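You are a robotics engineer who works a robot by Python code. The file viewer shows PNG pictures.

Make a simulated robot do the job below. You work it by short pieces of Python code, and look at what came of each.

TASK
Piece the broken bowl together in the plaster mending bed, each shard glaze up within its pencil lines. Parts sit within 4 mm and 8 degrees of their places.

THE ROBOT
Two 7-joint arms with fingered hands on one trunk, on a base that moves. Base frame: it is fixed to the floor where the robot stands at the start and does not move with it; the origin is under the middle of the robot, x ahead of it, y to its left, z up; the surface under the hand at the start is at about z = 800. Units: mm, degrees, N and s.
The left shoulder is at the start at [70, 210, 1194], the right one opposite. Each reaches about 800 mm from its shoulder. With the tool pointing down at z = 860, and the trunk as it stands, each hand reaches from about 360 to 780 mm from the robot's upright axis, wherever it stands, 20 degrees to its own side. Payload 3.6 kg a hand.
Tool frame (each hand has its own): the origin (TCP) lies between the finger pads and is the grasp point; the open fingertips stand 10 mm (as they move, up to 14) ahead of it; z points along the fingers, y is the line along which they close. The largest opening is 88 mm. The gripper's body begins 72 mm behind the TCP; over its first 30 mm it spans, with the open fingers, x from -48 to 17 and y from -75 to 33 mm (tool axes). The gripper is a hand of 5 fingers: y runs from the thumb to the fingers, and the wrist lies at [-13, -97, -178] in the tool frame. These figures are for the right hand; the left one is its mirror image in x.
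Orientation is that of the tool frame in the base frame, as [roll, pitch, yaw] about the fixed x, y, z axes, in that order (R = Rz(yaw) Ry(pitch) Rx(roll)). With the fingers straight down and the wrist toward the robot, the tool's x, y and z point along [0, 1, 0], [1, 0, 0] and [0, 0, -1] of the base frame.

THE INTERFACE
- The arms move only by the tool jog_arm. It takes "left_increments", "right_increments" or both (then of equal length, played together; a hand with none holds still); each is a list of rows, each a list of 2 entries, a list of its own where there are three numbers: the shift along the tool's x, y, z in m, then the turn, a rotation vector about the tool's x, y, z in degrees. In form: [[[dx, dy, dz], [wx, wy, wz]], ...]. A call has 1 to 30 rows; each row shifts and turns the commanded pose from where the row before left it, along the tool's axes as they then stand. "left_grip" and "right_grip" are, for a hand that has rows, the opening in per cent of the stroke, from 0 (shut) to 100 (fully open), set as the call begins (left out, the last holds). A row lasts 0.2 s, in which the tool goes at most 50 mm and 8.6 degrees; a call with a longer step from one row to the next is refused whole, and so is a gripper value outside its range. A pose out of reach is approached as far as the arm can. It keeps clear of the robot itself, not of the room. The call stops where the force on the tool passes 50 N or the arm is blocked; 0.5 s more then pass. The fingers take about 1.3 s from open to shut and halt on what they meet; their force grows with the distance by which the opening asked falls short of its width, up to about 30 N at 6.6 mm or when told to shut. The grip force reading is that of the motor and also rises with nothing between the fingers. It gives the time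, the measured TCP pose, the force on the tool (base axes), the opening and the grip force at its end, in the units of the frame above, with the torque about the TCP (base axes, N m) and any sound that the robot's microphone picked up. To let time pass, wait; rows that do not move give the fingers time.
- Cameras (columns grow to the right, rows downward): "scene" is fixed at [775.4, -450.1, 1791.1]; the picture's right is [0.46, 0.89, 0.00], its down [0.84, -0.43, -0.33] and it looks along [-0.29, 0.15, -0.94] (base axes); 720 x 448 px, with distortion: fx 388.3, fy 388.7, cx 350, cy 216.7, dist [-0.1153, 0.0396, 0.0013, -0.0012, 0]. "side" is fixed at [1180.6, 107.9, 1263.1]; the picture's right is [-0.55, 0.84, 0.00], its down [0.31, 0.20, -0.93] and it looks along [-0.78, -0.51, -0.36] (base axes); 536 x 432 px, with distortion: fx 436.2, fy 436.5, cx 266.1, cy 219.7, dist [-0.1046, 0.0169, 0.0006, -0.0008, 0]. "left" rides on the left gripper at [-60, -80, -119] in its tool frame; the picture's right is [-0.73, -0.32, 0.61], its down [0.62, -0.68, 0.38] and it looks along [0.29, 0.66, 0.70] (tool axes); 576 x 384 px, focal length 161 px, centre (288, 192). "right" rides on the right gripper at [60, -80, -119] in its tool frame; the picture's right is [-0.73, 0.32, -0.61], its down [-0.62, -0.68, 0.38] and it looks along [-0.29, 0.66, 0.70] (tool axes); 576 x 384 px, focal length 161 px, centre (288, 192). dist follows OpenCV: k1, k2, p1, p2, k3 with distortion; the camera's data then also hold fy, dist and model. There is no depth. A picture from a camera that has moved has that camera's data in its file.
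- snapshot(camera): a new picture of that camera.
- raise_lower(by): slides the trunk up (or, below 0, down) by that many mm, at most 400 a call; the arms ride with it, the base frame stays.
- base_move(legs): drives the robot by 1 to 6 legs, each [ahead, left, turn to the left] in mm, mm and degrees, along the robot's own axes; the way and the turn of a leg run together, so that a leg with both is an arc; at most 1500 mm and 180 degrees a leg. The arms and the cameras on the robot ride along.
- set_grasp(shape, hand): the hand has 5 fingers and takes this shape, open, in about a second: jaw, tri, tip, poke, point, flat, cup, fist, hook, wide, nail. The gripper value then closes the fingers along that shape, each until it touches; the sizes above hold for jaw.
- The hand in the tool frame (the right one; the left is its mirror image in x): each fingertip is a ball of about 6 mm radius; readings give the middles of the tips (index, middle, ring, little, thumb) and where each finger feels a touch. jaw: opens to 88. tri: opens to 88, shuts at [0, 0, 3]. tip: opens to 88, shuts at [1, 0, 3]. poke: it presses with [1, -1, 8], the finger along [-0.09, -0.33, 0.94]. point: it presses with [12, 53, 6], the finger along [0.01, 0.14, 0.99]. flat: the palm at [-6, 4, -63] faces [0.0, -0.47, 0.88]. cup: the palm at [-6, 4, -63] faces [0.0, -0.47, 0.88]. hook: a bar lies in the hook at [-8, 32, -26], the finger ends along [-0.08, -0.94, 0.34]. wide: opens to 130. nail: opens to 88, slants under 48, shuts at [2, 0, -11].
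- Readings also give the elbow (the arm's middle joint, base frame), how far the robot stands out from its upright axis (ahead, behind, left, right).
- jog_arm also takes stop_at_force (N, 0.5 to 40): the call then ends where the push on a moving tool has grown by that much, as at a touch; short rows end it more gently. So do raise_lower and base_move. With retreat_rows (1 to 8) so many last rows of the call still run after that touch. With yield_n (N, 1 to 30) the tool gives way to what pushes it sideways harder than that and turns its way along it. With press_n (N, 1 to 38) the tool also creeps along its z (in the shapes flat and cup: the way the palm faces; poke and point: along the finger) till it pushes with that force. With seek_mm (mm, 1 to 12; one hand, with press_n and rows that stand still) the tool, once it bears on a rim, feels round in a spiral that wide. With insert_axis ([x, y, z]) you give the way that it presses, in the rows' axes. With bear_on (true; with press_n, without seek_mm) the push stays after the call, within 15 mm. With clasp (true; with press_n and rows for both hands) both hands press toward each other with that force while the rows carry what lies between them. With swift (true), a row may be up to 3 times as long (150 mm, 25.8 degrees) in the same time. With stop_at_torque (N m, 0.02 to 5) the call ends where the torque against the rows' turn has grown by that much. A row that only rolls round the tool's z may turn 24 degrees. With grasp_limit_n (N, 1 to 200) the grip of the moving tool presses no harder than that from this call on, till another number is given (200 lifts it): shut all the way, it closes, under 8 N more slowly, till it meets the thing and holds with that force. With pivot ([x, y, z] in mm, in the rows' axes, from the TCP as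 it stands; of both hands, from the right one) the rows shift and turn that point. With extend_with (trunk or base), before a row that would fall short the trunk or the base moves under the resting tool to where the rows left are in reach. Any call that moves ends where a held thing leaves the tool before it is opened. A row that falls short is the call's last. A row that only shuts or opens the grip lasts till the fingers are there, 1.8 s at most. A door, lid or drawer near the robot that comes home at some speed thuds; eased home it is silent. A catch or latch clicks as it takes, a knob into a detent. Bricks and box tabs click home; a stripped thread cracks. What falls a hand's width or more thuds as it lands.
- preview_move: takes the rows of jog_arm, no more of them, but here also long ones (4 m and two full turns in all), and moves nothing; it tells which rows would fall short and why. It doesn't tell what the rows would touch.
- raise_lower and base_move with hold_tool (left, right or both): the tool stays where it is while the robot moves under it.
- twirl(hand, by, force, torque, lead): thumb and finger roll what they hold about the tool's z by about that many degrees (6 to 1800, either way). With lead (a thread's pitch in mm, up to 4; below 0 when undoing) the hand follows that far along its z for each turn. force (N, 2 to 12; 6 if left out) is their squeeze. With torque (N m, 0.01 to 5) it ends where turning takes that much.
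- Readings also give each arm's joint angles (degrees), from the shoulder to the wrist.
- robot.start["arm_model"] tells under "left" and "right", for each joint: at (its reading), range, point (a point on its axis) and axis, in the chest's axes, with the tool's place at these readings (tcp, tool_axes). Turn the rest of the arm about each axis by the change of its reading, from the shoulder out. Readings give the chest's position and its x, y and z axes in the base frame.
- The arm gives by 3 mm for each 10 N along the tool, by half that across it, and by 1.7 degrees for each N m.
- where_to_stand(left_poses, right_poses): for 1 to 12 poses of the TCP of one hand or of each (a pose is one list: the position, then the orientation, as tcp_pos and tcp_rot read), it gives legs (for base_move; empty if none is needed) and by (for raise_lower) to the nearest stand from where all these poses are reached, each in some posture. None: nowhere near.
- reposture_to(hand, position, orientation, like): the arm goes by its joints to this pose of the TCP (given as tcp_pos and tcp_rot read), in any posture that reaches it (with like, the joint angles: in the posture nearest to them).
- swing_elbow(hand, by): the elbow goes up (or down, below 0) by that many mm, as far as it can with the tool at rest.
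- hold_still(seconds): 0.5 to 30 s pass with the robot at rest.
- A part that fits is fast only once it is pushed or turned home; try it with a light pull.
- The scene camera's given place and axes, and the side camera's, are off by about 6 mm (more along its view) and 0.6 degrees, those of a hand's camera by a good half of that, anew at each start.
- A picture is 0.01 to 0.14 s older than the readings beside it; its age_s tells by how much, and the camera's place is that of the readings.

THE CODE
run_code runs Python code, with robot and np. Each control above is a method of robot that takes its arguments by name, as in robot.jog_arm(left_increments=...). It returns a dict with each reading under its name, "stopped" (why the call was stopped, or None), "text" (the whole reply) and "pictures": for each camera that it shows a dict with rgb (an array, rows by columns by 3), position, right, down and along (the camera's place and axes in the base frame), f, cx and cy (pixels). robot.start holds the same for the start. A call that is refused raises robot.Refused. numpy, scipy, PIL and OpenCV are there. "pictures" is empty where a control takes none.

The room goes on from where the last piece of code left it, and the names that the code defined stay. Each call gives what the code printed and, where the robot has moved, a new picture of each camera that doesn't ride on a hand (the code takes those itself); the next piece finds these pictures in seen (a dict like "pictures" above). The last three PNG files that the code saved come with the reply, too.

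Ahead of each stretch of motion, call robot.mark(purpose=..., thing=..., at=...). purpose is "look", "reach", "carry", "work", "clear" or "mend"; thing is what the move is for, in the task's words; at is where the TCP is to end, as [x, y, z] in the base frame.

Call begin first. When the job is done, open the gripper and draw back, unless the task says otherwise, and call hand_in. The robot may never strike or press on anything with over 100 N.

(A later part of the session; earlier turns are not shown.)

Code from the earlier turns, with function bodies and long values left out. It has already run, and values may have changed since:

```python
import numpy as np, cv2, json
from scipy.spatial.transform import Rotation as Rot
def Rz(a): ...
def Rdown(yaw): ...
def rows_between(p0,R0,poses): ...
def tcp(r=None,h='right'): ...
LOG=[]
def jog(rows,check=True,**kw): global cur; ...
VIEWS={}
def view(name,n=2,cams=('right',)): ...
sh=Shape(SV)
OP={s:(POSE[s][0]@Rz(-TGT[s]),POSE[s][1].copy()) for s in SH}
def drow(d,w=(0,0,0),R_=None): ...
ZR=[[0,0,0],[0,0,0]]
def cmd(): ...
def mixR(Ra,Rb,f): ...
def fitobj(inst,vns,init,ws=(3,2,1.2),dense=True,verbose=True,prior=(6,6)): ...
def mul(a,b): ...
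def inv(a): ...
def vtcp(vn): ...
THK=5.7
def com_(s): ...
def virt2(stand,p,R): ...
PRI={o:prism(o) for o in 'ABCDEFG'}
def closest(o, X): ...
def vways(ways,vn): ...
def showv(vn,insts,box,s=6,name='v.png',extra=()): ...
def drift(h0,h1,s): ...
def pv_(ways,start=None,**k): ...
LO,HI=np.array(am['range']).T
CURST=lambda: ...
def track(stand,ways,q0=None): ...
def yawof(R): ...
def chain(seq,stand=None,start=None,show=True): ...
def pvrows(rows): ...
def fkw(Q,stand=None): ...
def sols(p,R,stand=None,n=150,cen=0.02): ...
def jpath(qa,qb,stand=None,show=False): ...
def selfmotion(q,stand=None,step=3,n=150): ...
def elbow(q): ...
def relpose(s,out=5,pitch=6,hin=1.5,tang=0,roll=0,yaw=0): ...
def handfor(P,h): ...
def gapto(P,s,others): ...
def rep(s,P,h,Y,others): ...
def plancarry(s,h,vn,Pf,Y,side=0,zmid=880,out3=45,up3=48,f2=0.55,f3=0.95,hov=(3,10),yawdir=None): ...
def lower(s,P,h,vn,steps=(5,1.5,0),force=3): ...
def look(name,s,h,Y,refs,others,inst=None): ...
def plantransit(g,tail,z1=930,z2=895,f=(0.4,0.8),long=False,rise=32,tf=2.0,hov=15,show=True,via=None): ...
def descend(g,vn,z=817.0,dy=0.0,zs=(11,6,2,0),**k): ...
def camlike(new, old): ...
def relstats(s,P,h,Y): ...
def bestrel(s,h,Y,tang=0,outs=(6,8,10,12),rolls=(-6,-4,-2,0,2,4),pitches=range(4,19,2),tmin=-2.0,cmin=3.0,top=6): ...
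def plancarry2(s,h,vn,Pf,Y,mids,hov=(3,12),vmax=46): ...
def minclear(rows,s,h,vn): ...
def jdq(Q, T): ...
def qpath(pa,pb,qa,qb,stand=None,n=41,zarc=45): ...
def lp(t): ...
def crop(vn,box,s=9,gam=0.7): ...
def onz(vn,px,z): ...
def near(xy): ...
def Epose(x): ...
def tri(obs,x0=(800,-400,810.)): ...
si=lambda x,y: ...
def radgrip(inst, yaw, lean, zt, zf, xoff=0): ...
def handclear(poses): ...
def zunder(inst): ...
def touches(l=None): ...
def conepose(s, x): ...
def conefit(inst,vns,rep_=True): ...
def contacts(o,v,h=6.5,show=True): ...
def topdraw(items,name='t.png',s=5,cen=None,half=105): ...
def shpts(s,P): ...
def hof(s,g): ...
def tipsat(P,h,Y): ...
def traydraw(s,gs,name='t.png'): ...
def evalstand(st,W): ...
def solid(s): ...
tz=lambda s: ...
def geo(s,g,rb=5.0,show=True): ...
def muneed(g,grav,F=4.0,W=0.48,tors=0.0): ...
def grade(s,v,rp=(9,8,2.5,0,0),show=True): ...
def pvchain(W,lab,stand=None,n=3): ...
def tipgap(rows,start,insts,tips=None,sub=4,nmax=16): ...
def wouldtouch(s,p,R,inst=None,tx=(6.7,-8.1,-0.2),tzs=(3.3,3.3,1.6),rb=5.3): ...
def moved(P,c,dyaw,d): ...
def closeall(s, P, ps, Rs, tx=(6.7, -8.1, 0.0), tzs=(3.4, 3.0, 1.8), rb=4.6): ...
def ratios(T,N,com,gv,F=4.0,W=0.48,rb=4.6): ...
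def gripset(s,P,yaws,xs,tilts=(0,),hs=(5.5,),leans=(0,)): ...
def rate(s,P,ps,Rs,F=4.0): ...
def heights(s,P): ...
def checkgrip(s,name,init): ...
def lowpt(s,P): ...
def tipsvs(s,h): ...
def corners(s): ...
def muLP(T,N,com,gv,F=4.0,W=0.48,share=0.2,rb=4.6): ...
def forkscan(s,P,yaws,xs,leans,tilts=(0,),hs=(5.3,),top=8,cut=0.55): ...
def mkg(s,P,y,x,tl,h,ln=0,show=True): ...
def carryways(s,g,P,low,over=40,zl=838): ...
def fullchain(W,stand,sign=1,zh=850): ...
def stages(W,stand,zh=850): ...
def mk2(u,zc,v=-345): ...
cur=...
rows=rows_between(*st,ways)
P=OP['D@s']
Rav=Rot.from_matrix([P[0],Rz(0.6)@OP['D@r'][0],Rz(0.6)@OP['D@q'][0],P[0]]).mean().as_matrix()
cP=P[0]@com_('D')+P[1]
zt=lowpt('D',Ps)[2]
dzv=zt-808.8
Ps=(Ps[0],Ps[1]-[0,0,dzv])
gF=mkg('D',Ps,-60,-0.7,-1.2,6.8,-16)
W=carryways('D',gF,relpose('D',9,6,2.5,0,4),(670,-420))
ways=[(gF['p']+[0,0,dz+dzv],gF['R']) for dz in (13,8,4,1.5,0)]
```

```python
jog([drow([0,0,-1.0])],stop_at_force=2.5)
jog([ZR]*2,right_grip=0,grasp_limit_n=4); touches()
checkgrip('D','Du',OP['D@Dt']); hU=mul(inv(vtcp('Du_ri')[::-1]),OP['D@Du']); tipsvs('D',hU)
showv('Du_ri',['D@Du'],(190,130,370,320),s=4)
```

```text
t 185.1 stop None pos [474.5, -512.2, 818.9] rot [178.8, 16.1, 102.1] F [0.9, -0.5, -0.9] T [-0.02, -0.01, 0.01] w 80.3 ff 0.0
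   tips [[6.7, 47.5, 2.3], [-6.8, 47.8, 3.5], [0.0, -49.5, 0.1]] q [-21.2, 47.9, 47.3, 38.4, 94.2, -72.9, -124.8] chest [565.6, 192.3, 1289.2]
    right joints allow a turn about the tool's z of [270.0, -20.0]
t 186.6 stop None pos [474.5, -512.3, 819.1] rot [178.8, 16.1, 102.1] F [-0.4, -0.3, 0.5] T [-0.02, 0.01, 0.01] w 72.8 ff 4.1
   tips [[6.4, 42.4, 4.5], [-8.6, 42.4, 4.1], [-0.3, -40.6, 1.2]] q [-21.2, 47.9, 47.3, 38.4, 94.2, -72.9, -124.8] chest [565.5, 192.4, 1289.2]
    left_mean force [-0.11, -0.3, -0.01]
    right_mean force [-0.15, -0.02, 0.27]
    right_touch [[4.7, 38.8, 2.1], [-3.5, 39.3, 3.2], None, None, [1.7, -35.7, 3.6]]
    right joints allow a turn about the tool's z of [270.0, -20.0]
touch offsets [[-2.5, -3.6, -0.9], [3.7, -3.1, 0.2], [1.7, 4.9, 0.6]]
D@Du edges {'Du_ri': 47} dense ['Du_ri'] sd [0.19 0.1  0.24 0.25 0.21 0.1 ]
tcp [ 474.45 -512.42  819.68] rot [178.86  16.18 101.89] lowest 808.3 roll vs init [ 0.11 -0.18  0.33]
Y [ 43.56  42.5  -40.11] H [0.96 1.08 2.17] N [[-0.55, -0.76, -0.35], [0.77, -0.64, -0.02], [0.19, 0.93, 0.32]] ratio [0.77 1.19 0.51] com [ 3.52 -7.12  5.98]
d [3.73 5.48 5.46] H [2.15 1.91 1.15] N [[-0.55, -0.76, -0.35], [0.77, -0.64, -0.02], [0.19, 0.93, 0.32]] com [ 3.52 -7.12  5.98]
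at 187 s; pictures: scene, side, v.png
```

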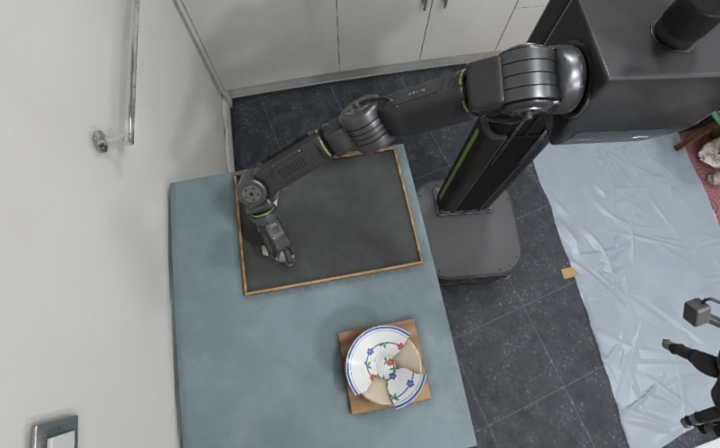

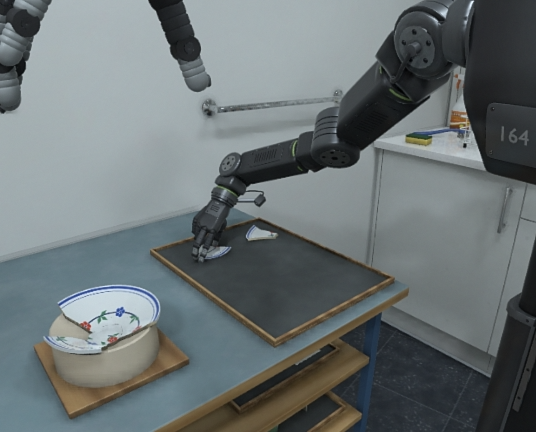

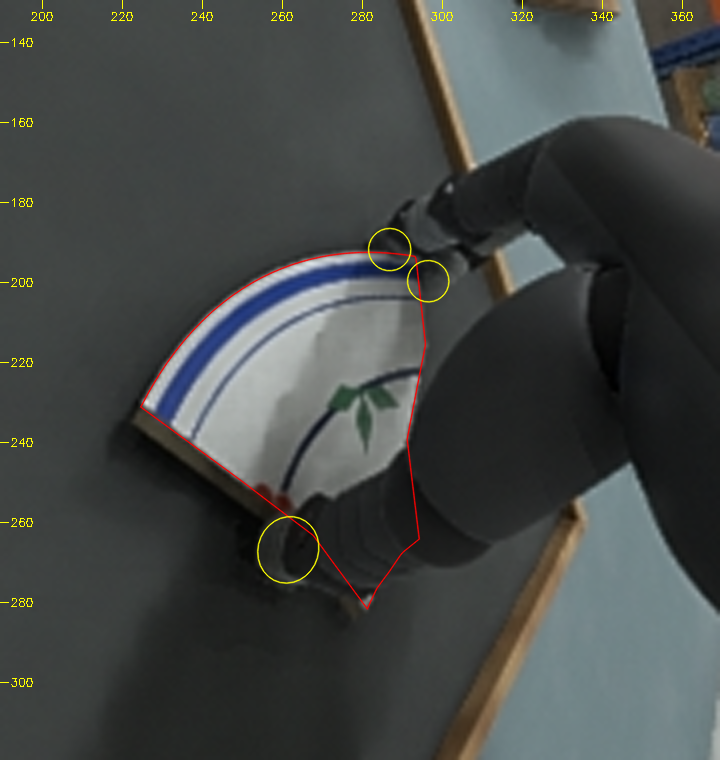

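```python
robot.mark(purpose='carry',thing='shard D',at=[864.,-343.,887.])
jog([drow([0,0,3]),drow([0,0,6]),drow([0,0,7]),ZR]); touches()
view('Dv'); p_,R_=vtcp('Dv_ri')
fitobj('D@Dv',['Dv_ri'],mul((R_,p_),hU)); hV=mul(inv((R_,p_)),OP['D@Dv']); drift(hU,hV,'D'); tipsvs('D',hV); print(lowpt('D',OP['D@Dv']))
showv('Dv_ri',['D@Dv'],(190,130,370,320),s=4)
```

```text
t 187.9 stop stopped in row 4 (right hand): the held thing left the tool; the commanded pose is now the measured one pos [473.9, -512.9, 828.1] rot [178.8, 16.1, 102.1] F [0.5, -0.5, -0.2] T [-0.02, 0.0, -0.05] w 64.6 ff 4.2
   tips [[7.5, 40.5, 3.8], [-7.5, 36.3, 3.4], [0.6, -32.6, 3.0]] q [-24.4, 48.2, 46.5, 41.5, 97.3, -72.0, -123.0] chest [565.6, 191.5, 1290.3]
    right joints allow a turn about the tool's z of [280.0, -20.0]
    stopped in row 4 (right hand) the held thing left the tool; the commanded pose is now the measured one
touch offsets [None, None, None]
D@Dv edges {'Dv_ri': 43} dense ['Dv_ri'] sd [0.35 0.16 0.39 0.41 0.36 0.12]
drift [ 1.71 -0.15  7.92] [ 0.25 -0.18  4.  ]
d [6.14 7.32 8.2 ] H [-6.11 -6.3  -7.08] N [[-0.24, -0.38, 0.89], [0.13, 0.13, 0.98], [0.33, -0.35, 0.88]] com [ 5.23 -7.27 13.91]
[ 476.71 -483.67  810.38]
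at 188 s; pictures: scene, side, v.png
```

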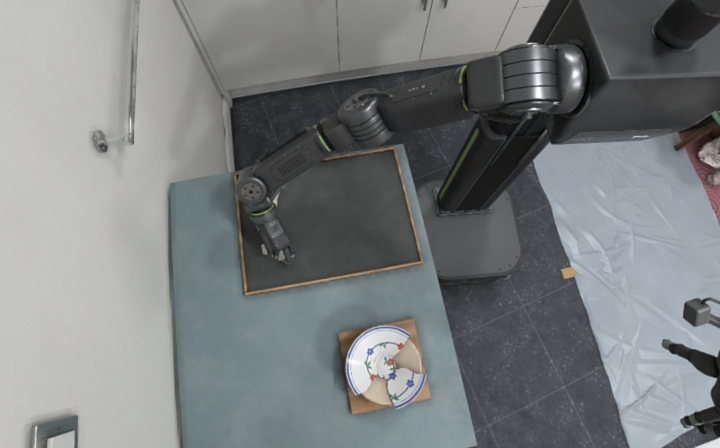

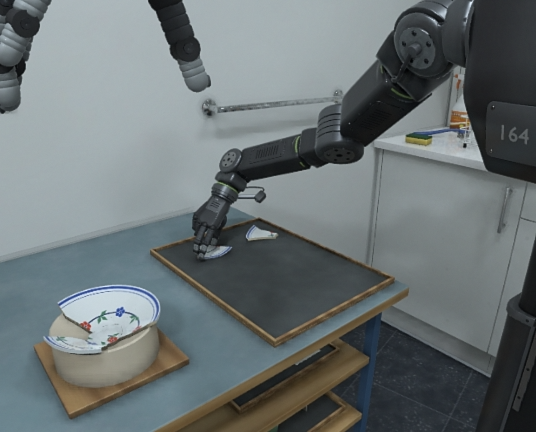

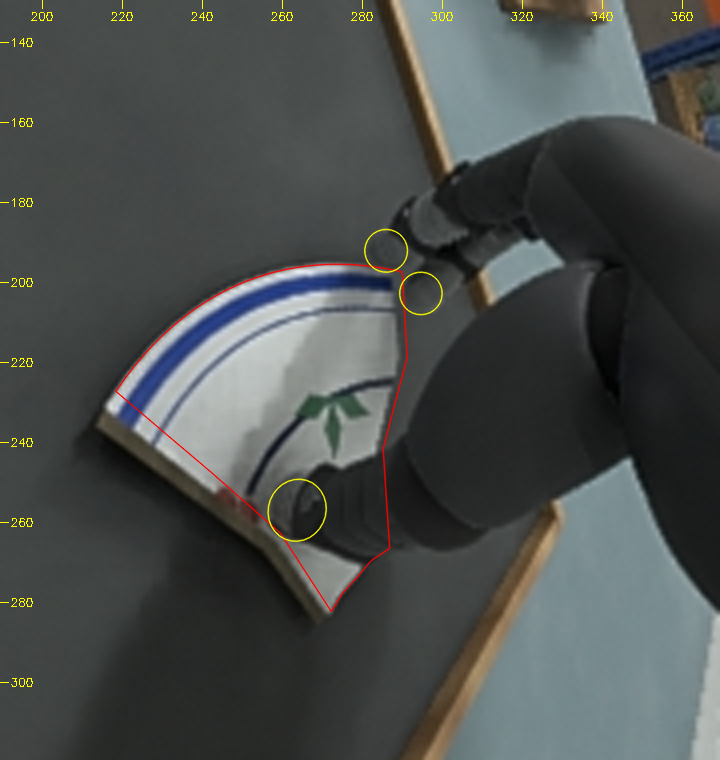

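```python
print([k for k in VIEWS if k.endswith('_ri')])
def audit(s,inst,vn,dz=(0,0,0),dy=0):
    p,R=vtcp(vn); h=mul(inv((R,p)),OP[inst]); stt=VIEWS[vn]['state']
    T=np.array(stt['right_fingertips'])[[0,1,4]]+np.c_[np.zeros(3),np.full(3,dy),dz]
    Xo=(T-h[1])@h[0]; Q,d,H=closest(s,Xo)[:3]; N=((Q-Xo)@h[0].T)/d[:,None]; com=h[0]@com_(s)+h[1]
    T2=T+N*(d-4.6)[:,None]; F=max(stt['right_finger_force'],1)
    print(inst,vn,'F',F,'d',d.round(1),'H',H.round(1),N.round(2).tolist(),'com',com.round(1),'mu',muLP(T2,N,com,-R[2],F=F,share=0.05),'z',p[2].round())
for s,inst,vn in (('B','B@Be','Be_ri'),('C','C@Cd','Cd_ri'),('C','C@Ce','Ce_ri'),('E','E@Ed','Ed_ri'),('D','D@Du','Du_ri')):
    try: audit(s,inst,vn); audit(s,inst,vn,dy=1.0,dz=(0.5,0.5,-0.7))
    except Exception as e: print(inst,e)
```

```text
['Gh_ri', 'Gd_ri', 'Gg_ri', 'Gp_ri', 'Gq_ri', 'Gr_ri', 'Fh_ri', 'Fd_ri', 'Fg_ri', 'Fl_ri', 'Fi_ri', 'Fj_ri', 'Fk_ri', 'Fm_ri', 'Fn_ri', 'Fp_ri', 'Fq_ri', 'Fr_ri', 'Fs_ri', 'Ft_ri', 'Fu_ri', 'Fv_ri', 'Fw_ri', 'Fx_ri', 'Fy_ri', 'Fz_ri', 'Fa_ri', 'Fb_ri', 'Fc_ri', 'Fe_ri', 'Ba_ri', 'Bb_ri', 'Bc_ri', 'Bd_ri', 'Be_ri', 'Bf_ri', 'Ca_ri', 'Cb_ri', 'Cc_ri', 'Cd_ri', 'Ce_ri', 'Cf_ri', 'Cg_ri', 'Ea_ri', 'Eb_ri', 'Ec_ri', 'Ed_ri', 'Ee_ri', 'Ef_ri', 'Eg_ri', 'Eh_ri', 'Ei_ri', 'Ej_ri', 'Ek_ri', 'El_ri', 'Em_ri', 'En_ri', 'Eo_ri', 'Ep_ri', 'Dg_ri', 'Dh_ri', 'Di_ri', 'Dj_ri', 'Dk_ri', 'Dl_ri', 'Dm_ri', 'Dn_ri', 'Do_ri', 'Dp_ri', 'Dq_ri', 'Dr_ri', 'Ds_ri', 'Dt_ri', 'Du_ri', 'Dv_ri']
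B@Be Be_ri F 3.2 d [4.  4.1 4.9] H [4.4 3.3 3.4] [[-0.38, -0.91, 0.19], [-0.09, -0.99, 0.04], [-0.13, 0.99, 0.09]] com [ 4.6 -1.   5.4] mu 0.36 z 889.0
B@Be Be_ri F 3.2 d [4.9 5.  4. ] H [4.8 3.9 2.5] [[-0.27, -0.95, 0.13], [-0.09, -0.99, 0.04], [-0.13, 0.99, 0.09]] com [ 4.6 -1.   5.4] mu 0.28 z 889.0
C@Cd Cd_ri F 2.8 d [5.1 3.2 4.2] H [8.2 6.6 5.3] [[0.22, -0.88, -0.43], [0.38, -0.92, -0.06], [0.25, 0.96, 0.14]] com [ 4.  -1.4  5.2] mu 0.33999999999999997 z 887.0
C@Cd Cd_ri F 2.8 d [6.2 4.2 3.4] H [8.8 7.2 4.4] [[0.22, -0.88, -0.43], [0.37, -0.91, -0.17], [0.25, 0.96, 0.14]] com [ 4.  -1.4  5.2] mu 0.36 z 887.0
C@Ce Ce_ri F 2.8 d [4.8 3.  4.5] H [8.  6.4 4.8] [[0.22, -0.89, -0.4], [0.38, -0.92, 0.01], [0.25, 0.96, 0.14]] com [ 3.9 -1.2  5.6] mu 0.32 z 888.0
C@Ce Ce_ri F 2.8 d [5.9 4.  3.6] H [8.6 7.  3.8] [[0.22, -0.89, -0.41], [0.38, -0.92, -0.12], [0.25, 0.96, 0.14]] com [ 3.9 -1.2  5.6] mu 0.33999999999999997 z 888.0
E@Ed Ed_ri F 1 d [24.9 23.5  1.8] H [25.1 17.2  1.5] [[-0.01, -0.03, -1.0], [-0.3, 0.21, -0.93], [-0.52, -0.81, 0.26]] com [ 6.7  4.9 -8.1] mu 9 z 940.0
E@Ed Ed_ri F 1 d [25.4 23.8  2.8] H [25.9 18.1  1. ] [[-0.02, -0.07, -1.0], [-0.3, 0.17, -0.94], [-0.52, -0.81, 0.26]] com [ 6.7  4.9 -8.1] mu 9 z 940.0
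D@Du Du_ri F 4.1 d [3.7 5.5 5.5] H [2.1 1.9 1.1] [[-0.55, -0.76, -0.35], [0.77, -0.64, -0.02], [0.19, 0.93, 0.32]] com [ 3.5 -7.1  6. ] mu 0.48 z 820.0
D@Du Du_ri F 4.1 d [4.7 6.1 4.8] H [2.3 2.6 0. ] [[-0.55, -0.76, -0.35], [0.77, -0.64, -0.02], [0.19, 0.93, 0.32]] com [ 3.5 -7.1  6. ] mu 0.48 z 820.0
at 188 s; pictures: none, as the robot has not moved
```

```python
view('Dw'); fitobj('D@w',['Dw_ri'],OP['D@Du'],ws=(6,4,3,2,1.2)); P=OP['D@w']
print(P[0]@com_('D')+P[1], np.degrees(Rot.from_matrix(P[0]@OP['D@Du'][0].T).as_rotvec()), lowpt('D',P), vtcp('Dw_ri')[0], cmd()[0])
showv('Dw_ri',['D@w'],(190,130,370,320),s=4)
dzv=lowpt('D',P)[2]-808.8; Ps=(P[0],P[1]-[0,0,dzv])
closeall.__defaults__=((6.6,-8.0,-0.2),(4.3,3.9,1.3),4.6)
def mkg2(s,P,y,x,ln,hf,ht,show=True):
    # lowest finger at hf, thumb at ht above the tray
    tx,tzs,_=closeall.__defaults__; c=P[0]@com_(s)+P[1]
    oy=gripset(s,P,[y],[0])[4]; T0=np.c_[tx,[42,42,-41],tzs]
    def Rf(tl): return Rdown(oy+y)@Rot.from_euler('xy',[tl,ln],degrees=True).as_matrix()
    from scipy.optimize import brentq
    tl=brentq(lambda t:((T0@Rf(t).T)[:2,2].min()-(T0@Rf(t).T)[2,2])-(hf-ht),-12,12); R=Rf(tl)
    xh=R[:,0]*[1,1,0]; p=c+x*xh/np.linalg.norm(xh)
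    for _ in range(3):
        p[2]=808.8+ht-(T0@R.T)[2,2]
        T,N,d,H,B=closeall(s,P,p[None],R[None]); p=p+(T[0,:2,1].mean()+T[0,2,1])/2*R[:,1]; T0=T[0]
    T,N,d,H,B=closeall(s,P,p[None],R[None])
    g=dict(p=p,R=R,Y=T[0,:,1],hand=mul(inv((R,p)),P),N=N[0],H=H[0],T=T[0]); g['com_t']=g['hand'][0]@com_(s)+g['hand'][1]
    g['mu']=muLP(T[0],N[0],g['com_t'],-R[2],F=6)
    if show: print((y,x,ln,hf,ht),'tilt %.1f'%tl,'p',p.round(1),'Y',g['Y'].round(1),'H',g['H'].round(1),N[0].round(2).tolist(),'mu %.2f'%g['mu'],'comx %.1f'%g['com_t'][0],'h',(B[0,:,2]-808.8).round(1))
    return g
for y in (-57,-60,-64,-68):
    for x in (-2,0,2): mkg2('D',Ps,y,x,-13,6.3,5.7)
```

```text
D@w edges {'Dw_ri': 56} dense ['Dw_ri'] sd [0.19 0.1  0.25 0.18 0.21 0.11]
[ 465.76 -512.41  812.5 ] [-0.55  1.02 -0.54] [ 477.8  -484.42  807.56] [ 474.43 -512.15  829.59] [ 465.61 -513.87  826.15]
(-57, -2, -13, 6.3, 5.7) tilt -3.6 p [ 474.1 -512.2  818.3] Y [ 41.   44.2 -42.6] H [-0.1  1.6  6.4] [[-0.52, -0.74, -0.41], [0.8, -0.6, -0.02], [0.07, 0.96, 0.26]] mu 0.48 comx 2.9 h [ 6.4 10.2  5.7]
(-57, 0, -13, 6.3, 5.7) tilt -3.6 p [ 473.7 -510.2  818.3] Y [ 39.6  46.1 -42.8] H [-0.6  0.3  6.5] [[-0.57, -0.75, -0.32], [0.53, -0.83, -0.19], [0.06, 0.97, 0.22]] mu 0.30 comx 0.9 h [ 6.3 10.3  5.7]
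(-57, 2, -13, 6.3, 5.7) tilt -3.6 p [ 473.  -508.3  818.3] Y [ 38.4  47.  -42.7] H [-1.  -0.9  6.7] [[-0.6, -0.77, -0.24], [0.12, -0.98, -0.16], [0.05, 0.98, 0.19]] mu 0.26 comx -1.0 h [ 6.2 10.4  5.7]
(-60, -2, -13, 6.3, 5.7) tilt -3.6 p [ 473.7 -512.7  818.3] Y [ 42.6  41.8 -42.2] H [0.5 1.9 6.6] [[-0.52, -0.73, -0.43], [0.77, -0.64, -0.02], [0.11, 0.97, 0.22]] mu 0.50 comx 2.9 h [ 6.4 10.   5.7]
(-60, 0, -13, 6.3, 5.7) tilt -3.6 p [ 473.5 -510.7  818.3] Y [ 41.2  43.9 -42.6] H [0.  1.7 6.6] [[-0.55, -0.71, -0.43], [0.77, -0.64, -0.02], [0.1, 0.98, 0.18]] mu 0.56 comx 0.9 h [ 6.4 10.2  5.7]
(-60, 2, -13, 6.3, 5.7) tilt -3.6 p [ 473.2 -508.7  818.3] Y [ 39.7  46.  -42.9] H [-0.5  0.9  6.8] [[-0.61, -0.72, -0.34], [0.63, -0.77, -0.11], [0.09, 0.98, 0.15]] mu 0.40 comx -1.0 h [ 6.3 10.3  5.7]
(-64, -2, -13, 6.3, 5.7) tilt -3.6 p [ 473.4 -513.3  818.3] Y [ 44.8  39.1 -42. ] H [1.5 2.1 6.7] [[-0.55, -0.73, -0.42], [0.72, -0.69, -0.01], [0.17, 0.97, 0.16]] mu 0.48 comx 2.9 h [6.5 9.9 5.7]
(-64, 0, -13, 6.3, 5.7) tilt -3.6 p [ 473.2 -511.3  818.3] Y [ 43.5  41.1 -42.3] H [1.  1.9 6.9] [[-0.58, -0.7, -0.42], [0.72, -0.69, -0.01], [0.16, 0.98, 0.13]] mu 0.52 comx 0.9 h [ 6.5 10.   5.7]
(-64, 2, -13, 6.3, 5.7) tilt -3.6 p [ 472.9 -509.3  818.3] Y [ 42.1  43.1 -42.6] H [0.4 1.7 6.9] [[-0.6, -0.68, -0.42], [0.72, -0.69, -0.01], [0.15, 0.98, 0.09]] mu 0.60 comx -1.0 h [ 6.4 10.1  5.7]
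(-68, -2, -13, 6.3, 5.7) tilt -3.6 p [ 473.1 -513.8  818.3] Y [ 46.9  37.  -42. ] H [2.8 2.3 6.9] [[-0.31, -0.88, -0.37], [0.68, -0.74, -0.0], [0.22, 0.97, 0.1]] mu 0.38 comx 2.9 h [6.7 9.7 5.7]
(-68, 0, -13, 6.3, 5.7) tilt -3.6 p [ 472.9 -511.8  818.3] Y [ 45.9  38.8 -42.4] H [2.  2.1 7. ] [[-0.6, -0.7, -0.4], [0.68, -0.74, -0.0], [0.21, 0.97, 0.07]] mu 0.50 comx 0.9 h [6.6 9.9 5.7]
(-68, 2, -13, 6.3, 5.7) tilt -3.6 p [ 472.7 -509.8  818.3] Y [ 44.6  40.7 -42.7] H [1.4 1.9 7.2] [[-0.6, -0.7, -0.4], [0.68, -0.74, -0.0], [0.2, 0.98, 0.03]] mu 0.56 comx -1.0 h [ 6.6 10.   5.7]
at 190 s; pictures: scene, side, v.png
```

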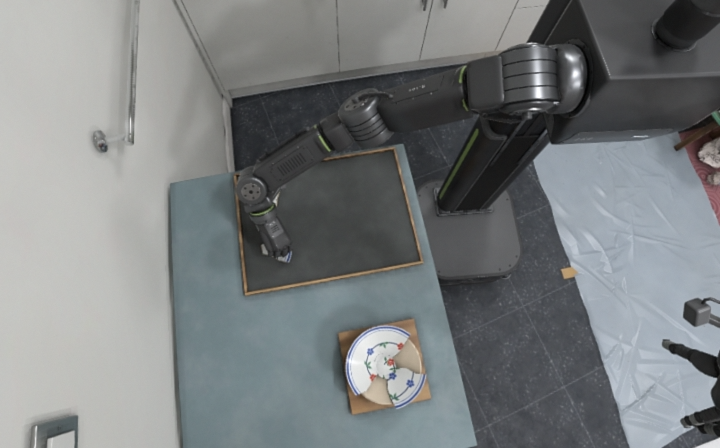

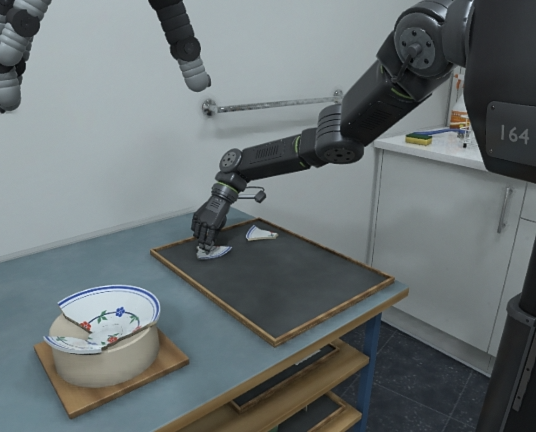

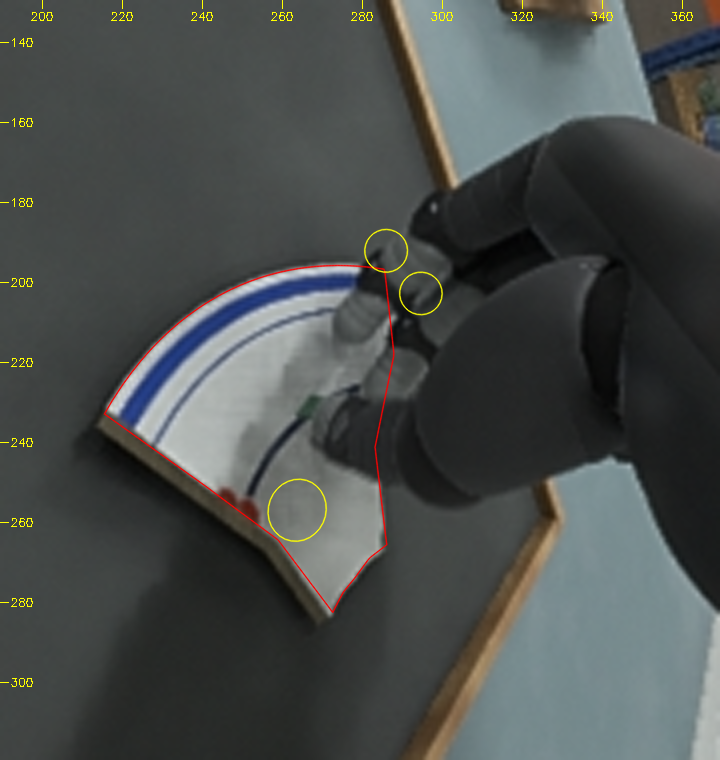

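```python
def restR(s,P):
    c=com_(s); a=np.arctan2(c[1],c[0]); al=np.arctan(sh.tn)
    n=np.array([-np.cos(a)*np.sin(al),-np.sin(a)*np.sin(al),np.cos(al)]); w=P[0]@n
    ax=np.cross(w,[0,0,1]); return Rot.from_rotvec(ax/np.linalg.norm(ax)*np.arcsin(np.linalg.norm(ax))).as_matrix()@P[0], np.degrees(ax)
for k in ('D','D@l','D@Dm','D@q','D@r','D@s','D@Dt','D@Du','D@w','A'): print(k,restR(k[0],OP[k])[1], lowpt(k[0],OP[k])[2], (OP[k][0]@com_(k[0])+OP[k][1])[2])
def rested(s,P):
    R=restR(s,P)[0]; c=P[0]@com_(s)+P[1]; Q=(R,c-R@com_(s)); dz=lowpt(s,Q)[2]-808.8
    return (R,Q[1]-[0,0,dz]),dz
Ps,dzv=rested('D',OP['D@w']); print(dzv)
for ln in (-13,-8):
  for y in (-57,-60,-64):
    for x in (-2,0,1): mkg2('D',Ps,y,x,ln,6.3,5.7)
```

```text
D [ 0.19  0.04 -0.  ] 808.664176085512 812.7771912909144
D@l [ 1.37  0.05 -0.  ] 809.1718840804241 813.919851446059
D@Dm [ 1.15 -0.43  0.  ] 807.7021629074759 812.3602204916805
D@q [ 1.61  0.68 -0.  ] 807.936515097629 812.6915799579269
D@r [ 1.34  0.79 -0.  ] 807.9012971878365 812.5033616074278
D@s [ 0.08 -0.28  0.  ] 809.2348888771542 813.3449960956276
D@Dt [ 0.85 -0.6   0.  ] 808.1897195616712 812.7462695074145
D@Du [ 0.75 -0.41  0.  ] 808.3412014168443 812.8125977489934
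D@w [ 1.29 -1.44  0.  ] 807.5644212874168 812.499711445075
A [ 0.26 -0.24  0.  ] 808.8899825324578 812.6792451578244
-0.32447439481711626
(-57, -2, -13, 6.3, 5.7) tilt -3.6 p [ 474.3 -512.1  818.3] Y [ 40.3  44.1 -42.2] H [0.6 2.3 4.1] [[-0.52, -0.75, -0.41], [0.81, -0.59, -0.02], [0.12, 0.92, 0.37]] mu 0.50 comx 3.1 h [ 6.3 10.2  5.7]
(-57, 0, -13, 6.3, 5.7) tilt -3.6 p [ 473.8 -510.1  818.3] Y [ 39.   45.8 -42.4] H [0.1 0.8 4.4] [[-0.55, -0.73, -0.41], [0.46, -0.86, -0.21], [0.12, 0.92, 0.37]] mu 0.50 comx 1.1 h [ 6.2 10.3  5.7]
(-57, 1, -13, 6.3, 5.7) tilt -3.6 p [ 473.5 -509.2  818.3] Y [ 38.4  46.3 -42.4] H [-0.1  0.2  4.5] [[-0.55, -0.74, -0.38], [0.28, -0.92, -0.27], [0.12, 0.92, 0.37]] mu 0.50 comx 0.1 h [ 6.2 10.3  5.7]
(-60, -2, -13, 6.3, 5.7) tilt -3.6 p [ 473.9 -512.6  818.3] Y [ 42.   41.7 -41.8] H [1.2 2.3 4.3] [[-0.53, -0.74, -0.4], [0.77, -0.63, -0.01], [0.17, 0.92, 0.36]] mu 0.50 comx 3.1 h [ 6.4 10.   5.7]
(-60, 0, -13, 6.3, 5.7) tilt -3.6 p [ 473.7 -510.6  818.3] Y [ 40.5  43.8 -42.2] H [0.7 2.3 4.6] [[-0.56, -0.73, -0.4], [0.77, -0.63, -0.01], [0.17, 0.92, 0.36]] mu 0.52 comx 1.1 h [ 6.3 10.2  5.7]
(-60, 1, -13, 6.3, 5.7) tilt -3.6 p [ 473.6 -509.6  818.3] Y [ 39.8  44.9 -42.4] H [0.5 2.1 4.7] [[-0.56, -0.73, -0.4], [0.74, -0.67, -0.03], [0.17, 0.92, 0.36]] mu 0.52 comx 0.2 h [ 6.3 10.3  5.7]
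(-64, -2, -13, 6.3, 5.7) tilt -3.6 p [ 473.6 -513.2  818.3] Y [ 44.2  39.  -41.6] H [2.2 2.4 4.6] [[-0.55, -0.74, -0.39], [0.73, -0.68, -0.0], [0.23, 0.91, 0.35]] mu 0.54 comx 3.1 h [6.5 9.9 5.7]
(-64, 0, -13, 6.3, 5.7) tilt -3.6 p [ 473.3 -511.3  818.3] Y [ 42.9  41.  -41.9] H [1.6 2.3 4.9] [[-0.58, -0.72, -0.39], [0.73, -0.68, -0.0], [0.23, 0.91, 0.35]] mu 0.54 comx 1.1 h [ 6.4 10.   5.7]
(-64, 1, -13, 6.3, 5.7) tilt -3.6 p [ 473.2 -510.3  818.3] Y [ 42.2  42.  -42.1] H [1.3 2.2 5. ] [[-0.58, -0.72, -0.39], [0.73, -0.68, -0.0], [0.23, 0.91, 0.35]] mu 0.54 comx 0.2 h [ 6.4 10.1  5.7]
(-57, -2, -8, 6.3, 5.7) tilt -3.1 p [ 474.3 -512.1  818.1] Y [ 40.2  44.3 -42.2] H [0.5 3.4 4.2] [[-0.48, -0.75, -0.45], [0.72, -0.7, -0.01], [0.09, 0.92, 0.38]] mu 0.52 comx 2.6 h [6.3 8.9 5.7]
(-57, 0, -8, 6.3, 5.7) tilt -3.1 p [ 473.8 -510.2  818.1] Y [ 39.   45.6 -42.3] H [0.  2.  4.4] [[-0.51, -0.73, -0.45], [0.38, -0.9, -0.2], [0.09, 0.92, 0.38]] mu 0.50 comx 0.7 h [6.2 9.  5.7]
(-57, 1, -8, 6.3, 5.7) tilt -3.1 p [ 473.5 -509.3  818.1] Y [ 38.4  46.1 -42.3] H [-0.2  1.5  4.5] [[-0.53, -0.74, -0.42], [0.2, -0.94, -0.28], [0.09, 0.92, 0.38]] mu 0.50 comx -0.3 h [6.2 9.  5.7]
(-60, -2, -8, 6.3, 5.7) tilt -3.1 p [ 474.  -512.7  818.1] Y [ 41.8  41.9 -41.9] H [1.2 3.8 4.4] [[-0.52, -0.73, -0.44], [0.77, -0.64, 0.06], [0.14, 0.92, 0.37]] mu 0.56 comx 2.6 h [6.4 8.8 5.7]
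(-60, 0, -8, 6.3, 5.7) tilt -3.1 p [ 473.7 -510.7  818.1] Y [ 40.4  44.1 -42.2] H [0.7 3.8 4.6] [[-0.52, -0.73, -0.44], [0.77, -0.64, 0.06], [0.14, 0.92, 0.37]] mu 0.60 comx 0.7 h [6.3 8.9 5.7]
(-60, 1, -8, 6.3, 5.7) tilt -3.1 p [ 473.6 -509.7  818.1] Y [ 39.7  45.  -42.4] H [0.4 3.2 4.7] [[-0.54, -0.72, -0.44], [0.65, -0.76, -0.03], [0.14, 0.92, 0.37]] mu 0.58 comx -0.3 h [6.3 9.  5.7]
(-64, -2, -8, 6.3, 5.7) tilt -3.1 p [ 473.6 -513.3  818. ] Y [ 44.1  39.2 -41.7] H [2.2 3.8 4.7] [[-0.52, -0.74, -0.43], [0.72, -0.69, 0.06], [0.2, 0.91, 0.36]] mu 0.54 comx 2.6 h [6.5 8.6 5.7]
(-64, 0, -8, 6.3, 5.7) tilt -3.1 p [ 473.3 -511.3  818.1] Y [ 42.8  41.2 -42. ] H [1.6 3.8 4.9] [[-0.55, -0.72, -0.43], [0.72, -0.69, 0.06], [0.2, 0.91, 0.36]] mu 0.58 comx 0.7 h [6.4 8.8 5.7]
(-64, 1, -8, 6.3, 5.7) tilt -3.1 p [ 473.2 -510.3  818.1] Y [ 42.1  42.3 -42.2] H [1.3 3.7 5. ] [[-0.55, -0.72, -0.43], [0.72, -0.69, 0.06], [0.2, 0.91, 0.36]] mu 0.62 comx -0.3 h [6.4 8.8 5.7]
at 190 s; pictures: none, as the robot has not moved
```

```python
for y,xs in ((-57,(-3,-4,-5)),(-54,(-3,-4,-5,-6)),(-51,(-4,-5,-6,-7)),(-48,(-6,-7,-8,-9))):
    for x in xs: mkg2('D',Ps,y,x,-13,6.3,5.6)
g1=mkg2('D',Ps,-52,-6,-13,6.3,5.6); g2=mkg2('D',Ps,-57,-3,-13,6.3,5.6)
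items=[('pts',shpts('D',Ps),'black'),('pts',(PRI['D']-[0,0,THK])@Ps[0].T+Ps[1],'tan'),('ball',(Ps[0]@com_('D')+Ps[1])[None],'gray')]
for g,c in ((g1,'red'),(g2,'blue')): items.append(('ball',g['T']@g['R'].T+g['p'],c))
topdraw(items,'t.png',s=6,cen=g1['p'][:2],half=65)
```

```text
(-57, -3, -13, 6.3, 5.6) tilt -3.6 p [ 474.4 -513.1  818.3] Y [ 41.  43. -42.] H [0.8 2.3 4.1] [[-0.52, -0.75, -0.41], [0.81, -0.59, -0.02], [0.12, 0.92, 0.37]] mu 0.50 comx 4.0 h [ 6.3 10.1  5.6]
(-57, -4, -13, 6.3, 5.6) tilt -3.6 p [ 474.5 -514.1  818.2] Y [ 41.7  41.8 -41.8] H [1.  2.3 4. ] [[-0.52, -0.75, -0.41], [0.81, -0.59, -0.02], [0.12, 0.92, 0.37]] mu 0.50 comx 5.0 h [ 6.4 10.   5.6]
(-57, -5, -13, 6.3, 5.6) tilt -3.6 p [ 474.6 -515.1  818.2] Y [ 42.5  40.7 -41.6] H [1.3 2.4 3.9] [[-0.49, -0.77, -0.41], [0.81, -0.59, -0.02], [0.12, 0.92, 0.37]] mu 0.50 comx 6.0 h [ 6.4 10.   5.6]
(-54, -3, -13, 6.3, 5.6) tilt -3.6 p [ 474.6 -512.6  818.3] Y [ 39.6  45.2 -42.4] H [0.2 0.9 3.9] [[-0.51, -0.75, -0.42], [0.53, -0.82, -0.2], [0.07, 0.92, 0.39]] mu 0.52 comx 4.0 h [ 6.3 10.3  5.6]
(-54, -4, -13, 6.3, 5.6) tilt -3.6 p [ 474.8 -513.6  818.3] Y [ 40.2  44.5 -42.3] H [0.4 1.7 3.8] [[-0.48, -0.77, -0.42], [0.71, -0.7, -0.11], [0.07, 0.92, 0.39]] mu 0.50 comx 5.0 h [ 6.3 10.2  5.6]
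(-54, -5, -13, 6.3, 5.6) tilt -3.6 p [ 474.9 -514.6  818.3] Y [ 40.9  43.4 -42.1] H [0.6 2.3 3.7] [[-0.48, -0.77, -0.42], [0.83, -0.55, -0.02], [0.07, 0.92, 0.39]] mu 0.50 comx 6.0 h [ 6.3 10.2  5.6]
(-54, -6, -13, 6.3, 5.6) tilt -3.6 p [ 474.9 -515.6  818.2] Y [ 41.7  42.3 -42. ] H [0.9 2.4 2.8] [[-0.48, -0.77, -0.42], [0.83, -0.55, -0.02], [-0.23, 0.92, 0.31]] mu 0.48 comx 7.0 h [ 6.4 10.1  5.6]
(-51, -4, -13, 6.3, 5.6) tilt -3.6 p [ 474.6 -513.2  818.3] Y [ 39.3  45.8 -42.5] H [-0.2 -0.1  2.8] [[-0.48, -0.78, -0.4], [0.23, -0.92, -0.31], [-0.28, 0.9, 0.32]] mu 0.50 comx 5.0 h [ 6.3 10.3  5.6]
(-51, -5, -13, 6.3, 5.6) tilt -3.6 p [ 474.9 -514.2  818.3] Y [ 39.9  45.6 -42.7] H [0.  0.4 2.8] [[-0.47, -0.77, -0.43], [0.43, -0.86, -0.27], [-0.28, 0.9, 0.32]] mu 0.52 comx 6.0 h [ 6.3 10.3  5.6]
(-51, -6, -13, 6.3, 5.6) tilt -3.6 p [ 475.  -515.2  818.3] Y [ 40.7  45.1 -42.9] H [0.2 1.1 2.7] [[-0.47, -0.77, -0.43], [0.61, -0.77, -0.19], [-0.28, 0.9, 0.32]] mu 0.52 comx 7.0 h [ 6.4 10.3  5.6]
(-51, -7, -13, 6.3, 5.6) tilt -3.6 p [ 475.1 -516.2  818.3] Y [ 41.4  44.4 -42.9] H [0.4 1.9 2.7] [[-0.44, -0.79, -0.43], [0.79, -0.61, -0.08], [-0.28, 0.9, 0.32]] mu 0.52 comx 7.9 h [ 6.4 10.3  5.6]
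(-48, -6, -13, 6.3, 5.6) tilt -3.6 p [ 474.5 -515.   818.3] Y [ 40.2  46.4 -43.3] H [-0.4 -0.6  2.7] [[-0.44, -0.82, -0.36], [0.11, -0.96, -0.27], [-0.32, 0.89, 0.33]] mu 0.54 comx 7.0 h [ 6.4 10.4  5.6]
(-48, -7, -13, 6.3, 5.6) tilt -3.6 p [ 474.8 -516.   818.3] Y [ 40.8  46.3 -43.6] H [-0.2 -0.1  2.6] [[-0.44, -0.81, -0.4], [0.33, -0.89, -0.31], [-0.32, 0.89, 0.33]] mu 0.54 comx 8.0 h [ 6.4 10.4  5.6]
(-48, -8, -13, 6.3, 5.6) tilt -3.6 p [ 475.  -517.   818.3] Y [ 41.5  46.  -43.7] H [-0.   0.5  2.6] [[-0.43, -0.79, -0.44], [0.52, -0.81, -0.26], [-0.32, 0.89, 0.33]] mu 0.56 comx 8.9 h [ 6.5 10.4  5.6]
(-48, -9, -13, 6.3, 5.6) tilt -3.6 p [ 475.1 -518.   818.4] Y [ 42.3  45.4 -43.9] H [0.2 1.2 2.5] [[-0.39, -0.8, -0.44], [0.71, -0.69, -0.17], [-0.32, 0.89, 0.33]] mu 0.58 comx 9.9 h [ 6.5 10.4  5.6]
(-52, -6, -13, 6.3, 5.6) tilt -3.6 p [ 475.  -515.3  818.3] Y [ 40.9  44.4 -42.6] H [0.4 1.8 2.8] [[-0.45, -0.78, -0.43], [0.76, -0.64, -0.09], [-0.26, 0.91, 0.32]] mu 0.52 comx 7.0 h [ 6.4 10.2  5.6]
(-57, -3, -13, 6.3, 5.6) tilt -3.6 p [ 474.4 -513.1  818.3] Y [ 41.  43. -42.] H [0.8 2.3 4.1] [[-0.52, -0.75, -0.41], [0.81, -0.59, -0.02], [0.12, 0.92, 0.37]] mu 0.50 comx 4.0 h [ 6.3 10.1  5.6]
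at 190 s; pictures: t.png
```

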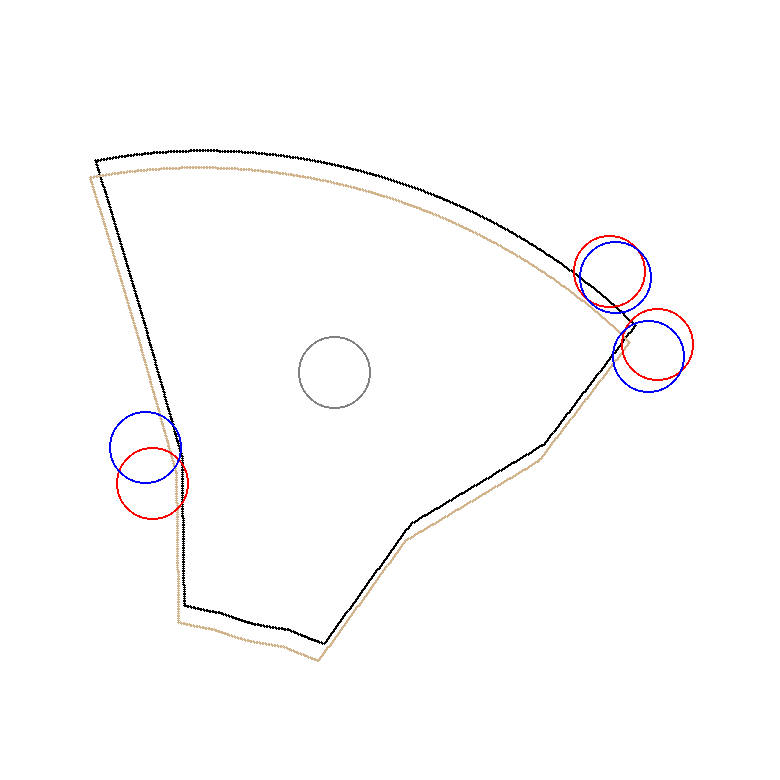

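```python
gF=mkg2('D',Ps,-55.5,-4.5,-13,6.3,5.6)
W=carryways('D',gF,relpose('D',9,8,2.5,0,5),(670,-420)); print(pv_(W[1:],start=tcp()))
robot.mark(purpose='mend',thing='shard D, which stayed on the tray',at=[float(x) for x in gF['p']])
p0,R0=vtcp('Dw_ri')
ways=[(p0+[0,0,6],R0)]+[(gF['p']+[0,0,dz+dzv],mixR(R0,gF['R'],f)) for dz,f in ((18,0.5),(18,1),(17,1),(16,1),(13,1))]
jog(rows_between(p0,R0,ways),right_grip=92)
view('Dx'); fitobj('D@x',['Dx_ri'],OP['D@w']); Ps,dzv=rested('D',OP['D@x']); print(dzv,vtcp('Dx_ri')[0],cmd()[0])
gF=mkg2('D',Ps,-55.5,-4.5,-13,6.3,5.6)
showv('Dx_ri',['D@x'],(190,130,370,320),s=4)
```

```text
(-55.5, -4.5, -13, 6.3, 5.6) tilt -3.6 p [ 474.7 -514.4  818.2] Y [ 41.3  42.6 -41.9] H [0.8 2.3 3.9] [[-0.5, -0.76, -0.42], [0.82, -0.57, -0.02], [0.09, 0.92, 0.38]] mu 0.50 comx 5.5 h [ 6.3 10.1  5.6]
every row is in reach
t 192.1 stop None pos [473.3, -514.8, 828.9] rot [176.4, 13.0, 106.3] F [0.4, 1.2, -0.9] T [0.01, 0.01, -0.03] w 76.9 ff 0.1
   tips [[8.4, 46.1, 4.0], [-7.0, 46.1, 2.8], [-0.2, -47.4, 2.2]] q [-5.9, 57.6, 36.7, 13.1, 95.0, -81.5, -137.9] chest [565.6, 191.5, 1290.3]
    right joints allow a turn about the tool's z of [70.0, 0.0]
D@x edges {'Dx_ri': 45} dense ['Dx_ri'] sd [0.24 0.07 0.29 0.22 0.25 0.1 ]
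0.09793794451127269 [ 473.34 -513.88  828.56] [ 474.05 -513.38  829.98]
(-55.5, -4.5, -13, 6.3, 5.6) tilt -3.6 p [ 473.3 -513.1  818.2] Y [ 41.3  42.6 -41.9] H [0.8 2.3 3.9] [[-0.5, -0.76, -0.42], [0.82, -0.57, -0.02], [0.09, 0.92, 0.38]] mu 0.50 comx 5.5 h [ 6.3 10.1  5.6]
at 192 s; pictures: scene, side, v.png
```

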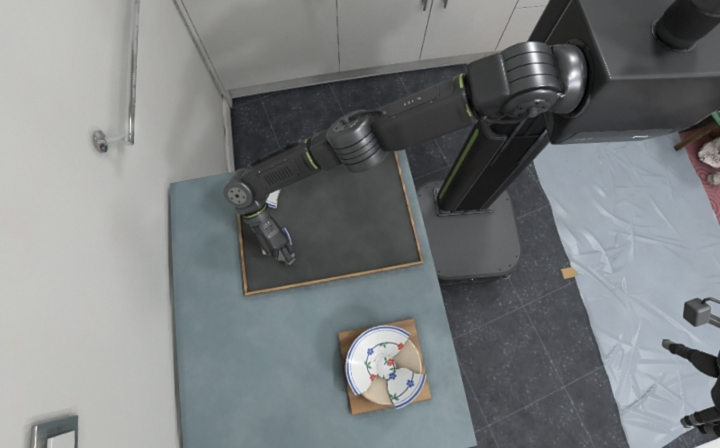

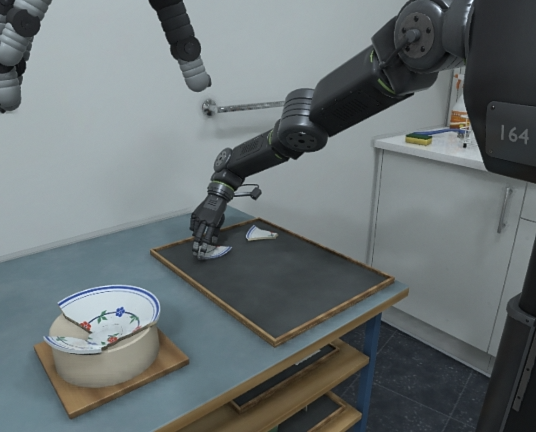

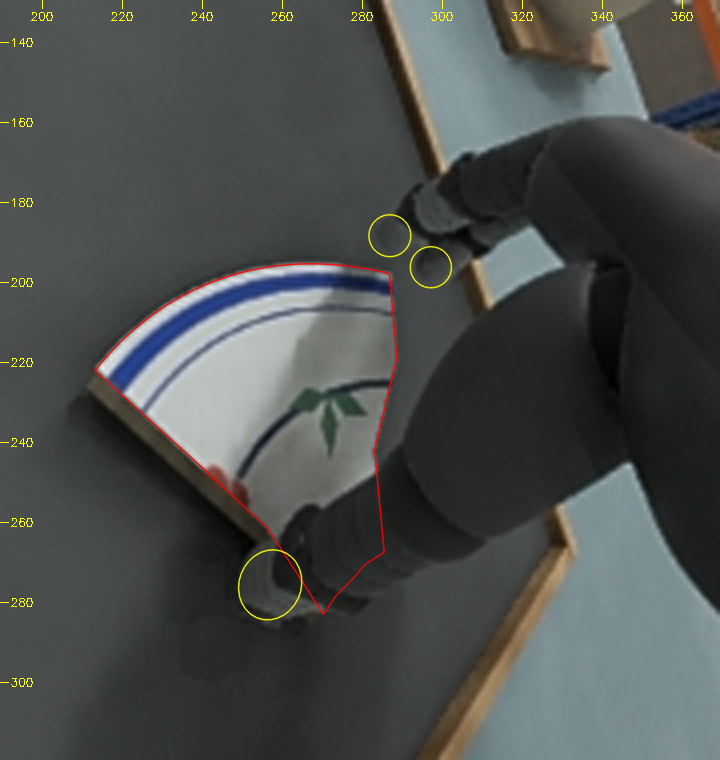

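```python
qn=np.array(cur['right_joint angles']); cs=CURST()
W=carryways('D',gF,relpose('D',9,8,2.5,0,5),(670,-420))
for dz in (0,-20,-40,-70,-100):
    s2=(cs[0],cs[1],cs[2]+dz); L=[virt2(s2,*tcp())]+[virt2(s2,*w) for w in W[1:]]
    q=qn; prev=tcp(); o=[]
    for w in L:
        e,mg,qa,qb=track(cs,[prev,w],q); q=qb[0]; prev=w; o.append((round(e[0]),int(np.minimum(q-LO,HI-q).min())))
        if len(o)==2: qp=q
    print(dz,o,qp.round(),pv_(L)[:120])
```

```text
0 [(1, 0), (4, 2), (4, 5), (0, 32), (0, 14), (0, 8), (0, 7)] [  -7.   57.   25.   13.  108.  -79. -138.] right hand would fall short: row 2 (row 2: joint 6 at its end (1 is at the shoulder); short by 10.0 mm and 0.0 degrees; 
-20 [(1, 2), (0, 4), (0, 7), (0, 28), (0, 14), (0, 9), (0, 8)] [ -20.   57.   28.   27.  114.  -76. -131.] every row is in reach
-40 [(1, 2), (0, 6), (0, 8), (0, 26), (0, 13), (0, 9), (0, 9)] [ -29.   57.   33.   37.  117.  -74. -126.] every row is in reach
-70 [(1, 5), (0, 8), (0, 8), (0, 24), (0, 11), (0, 9), (0, 10)] [ -40.   58.   39.   46.  121.  -73. -121.] every row is in reach
-100 [(1, 6), (0, 7), (0, 6), (0, 23), (0, 9), (0, 10), (0, 11)] [ -47.   58.   47.   53.  120.  -73. -116.] every row is in reach
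at 192 s; pictures: scene, side
```

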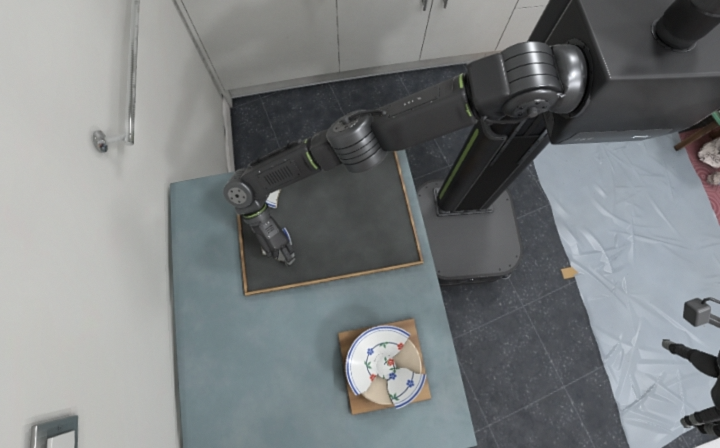

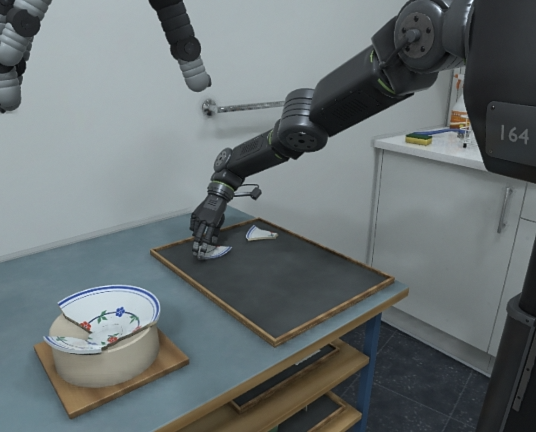

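```python
r=robot.raise_lower(by=-50.0,hold_tool='right'); cur=r; LOG.append(r); print(r['stopped'],r['chest position'],r['right_tcp_pos'],r['right_tcp_rot'],r['right_joint angles'],r['time'])
view('Dy'); fitobj('D@y',['Dy_ri'],OP['D@x']); Ps,dzv=rested('D',OP['D@y']); print(dzv,vtcp('Dy_ri')[0],cmd()[0])
gF=mkg2('D',Ps,-55.5,-4.5,-13,6.3,5.6)
if np.linalg.norm(vtcp('Dy_ri')[0][:2]-gF['p'][:2])<3.5:
    ways=[(gF['p']+[0,0,dz+dzv],gF['R']) for dz in (8,4,1.5,0)]
    jog(rows_between(*cmd(),vways(ways,'Dy_ri'))+[ZR],stop_at_force=2.5); touches()
def checkfork(s,name,init):
    view(name); vn=name+'_ri'; inst=s+'@'+name; fitobj(inst,[vn],init); P,dz=rested(s,OP[inst]); p,R=vtcp(vn); p=p-[0,0,dz]
    T,N,d,H,B=closeall(s,P,p[None],R[None]); com=(P[0]@com_(s)+P[1]-p)@R
    print('tcp',p,'Y',T[0,:,1].round(1),'H',H[0].round(1),N[0].round(2).tolist(),'h',(B[0,:,2]-808.8).round(1),'com',com.round(1))
    return P,p,R
P_,p_,R_=checkfork('D','Dz',OP['D@y']); print((p_-gF['p'])@R_, np.degrees(Rot.from_matrix(gF['R'].T@R_).as_rotvec()))
showv('Dz_ri',['D@Dz'],(190,130,370,320),s=4)
```

```text
None [566.1, 193.0, 1241.9] [473.2, -514.0, 829.4] [176.4, 12.9, 106.4] [-32.1, 55.1, 44.3, 43.2, 108.3, -78.0, -120.9] 193.5
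D@y edges {'Dy_ri': 61} dense ['Dy_ri'] sd [0.17 0.06 0.2  0.2  0.18 0.08]
0.801172321494505 [ 474.57 -512.85  830.18] [ 473.96 -513.36  829.79]
(-55.5, -4.5, -13, 6.3, 5.6) tilt -3.6 p [ 474.  -512.9  818.2] Y [ 41.3  42.6 -41.9] H [0.8 2.3 3.9] [[-0.5, -0.76, -0.42], [0.82, -0.57, -0.02], [0.09, 0.92, 0.38]] mu 0.50 comx 5.5 h [ 6.3 10.1  5.6]
t 195.0 stop None pos [473.7, -514.6, 817.8] rot [176.5, 12.8, 105.9] F [0.6, 0.9, 1.3] T [-0.02, 0.08, -0.04] w 76.9 ff 0.1
   tips [[8.4, 46.1, 4.0], [-7.0, 46.1, 2.8], [-0.2, -47.4, 2.2]] q [-32.4, 56.9, 38.0, 40.4, 114.8, -75.3, -123.3] chest [565.8, 193.2, 1240.1]
    right_touch [None, None, None, None, [2.6, -51.8, 6.8]]
    right joints allow a turn about the tool's z of [70.0, -10.0]
touch offsets [None, None, [2.6, -4.4, 3.8]]
D@Dz edges {'Dz_ri': 48} dense ['Dz_ri'] sd [0.2  0.07 0.22 0.19 0.2  0.09]
tcp [ 473.71 -514.13  817.78] Y [ 41.1  43.1 -41.9] H [1.3 2.9 4.4] [[-0.5, -0.76, -0.42], [0.82, -0.57, -0.02], [0.1, 0.92, 0.38]] h [5.8 9.6 5.2] com [ 5.2 -8.1  3.4]
[-1.02 -0.66  0.67] [ 0.02  0.16 -0.23]
at 195 s; pictures: scene, side, v.png
```

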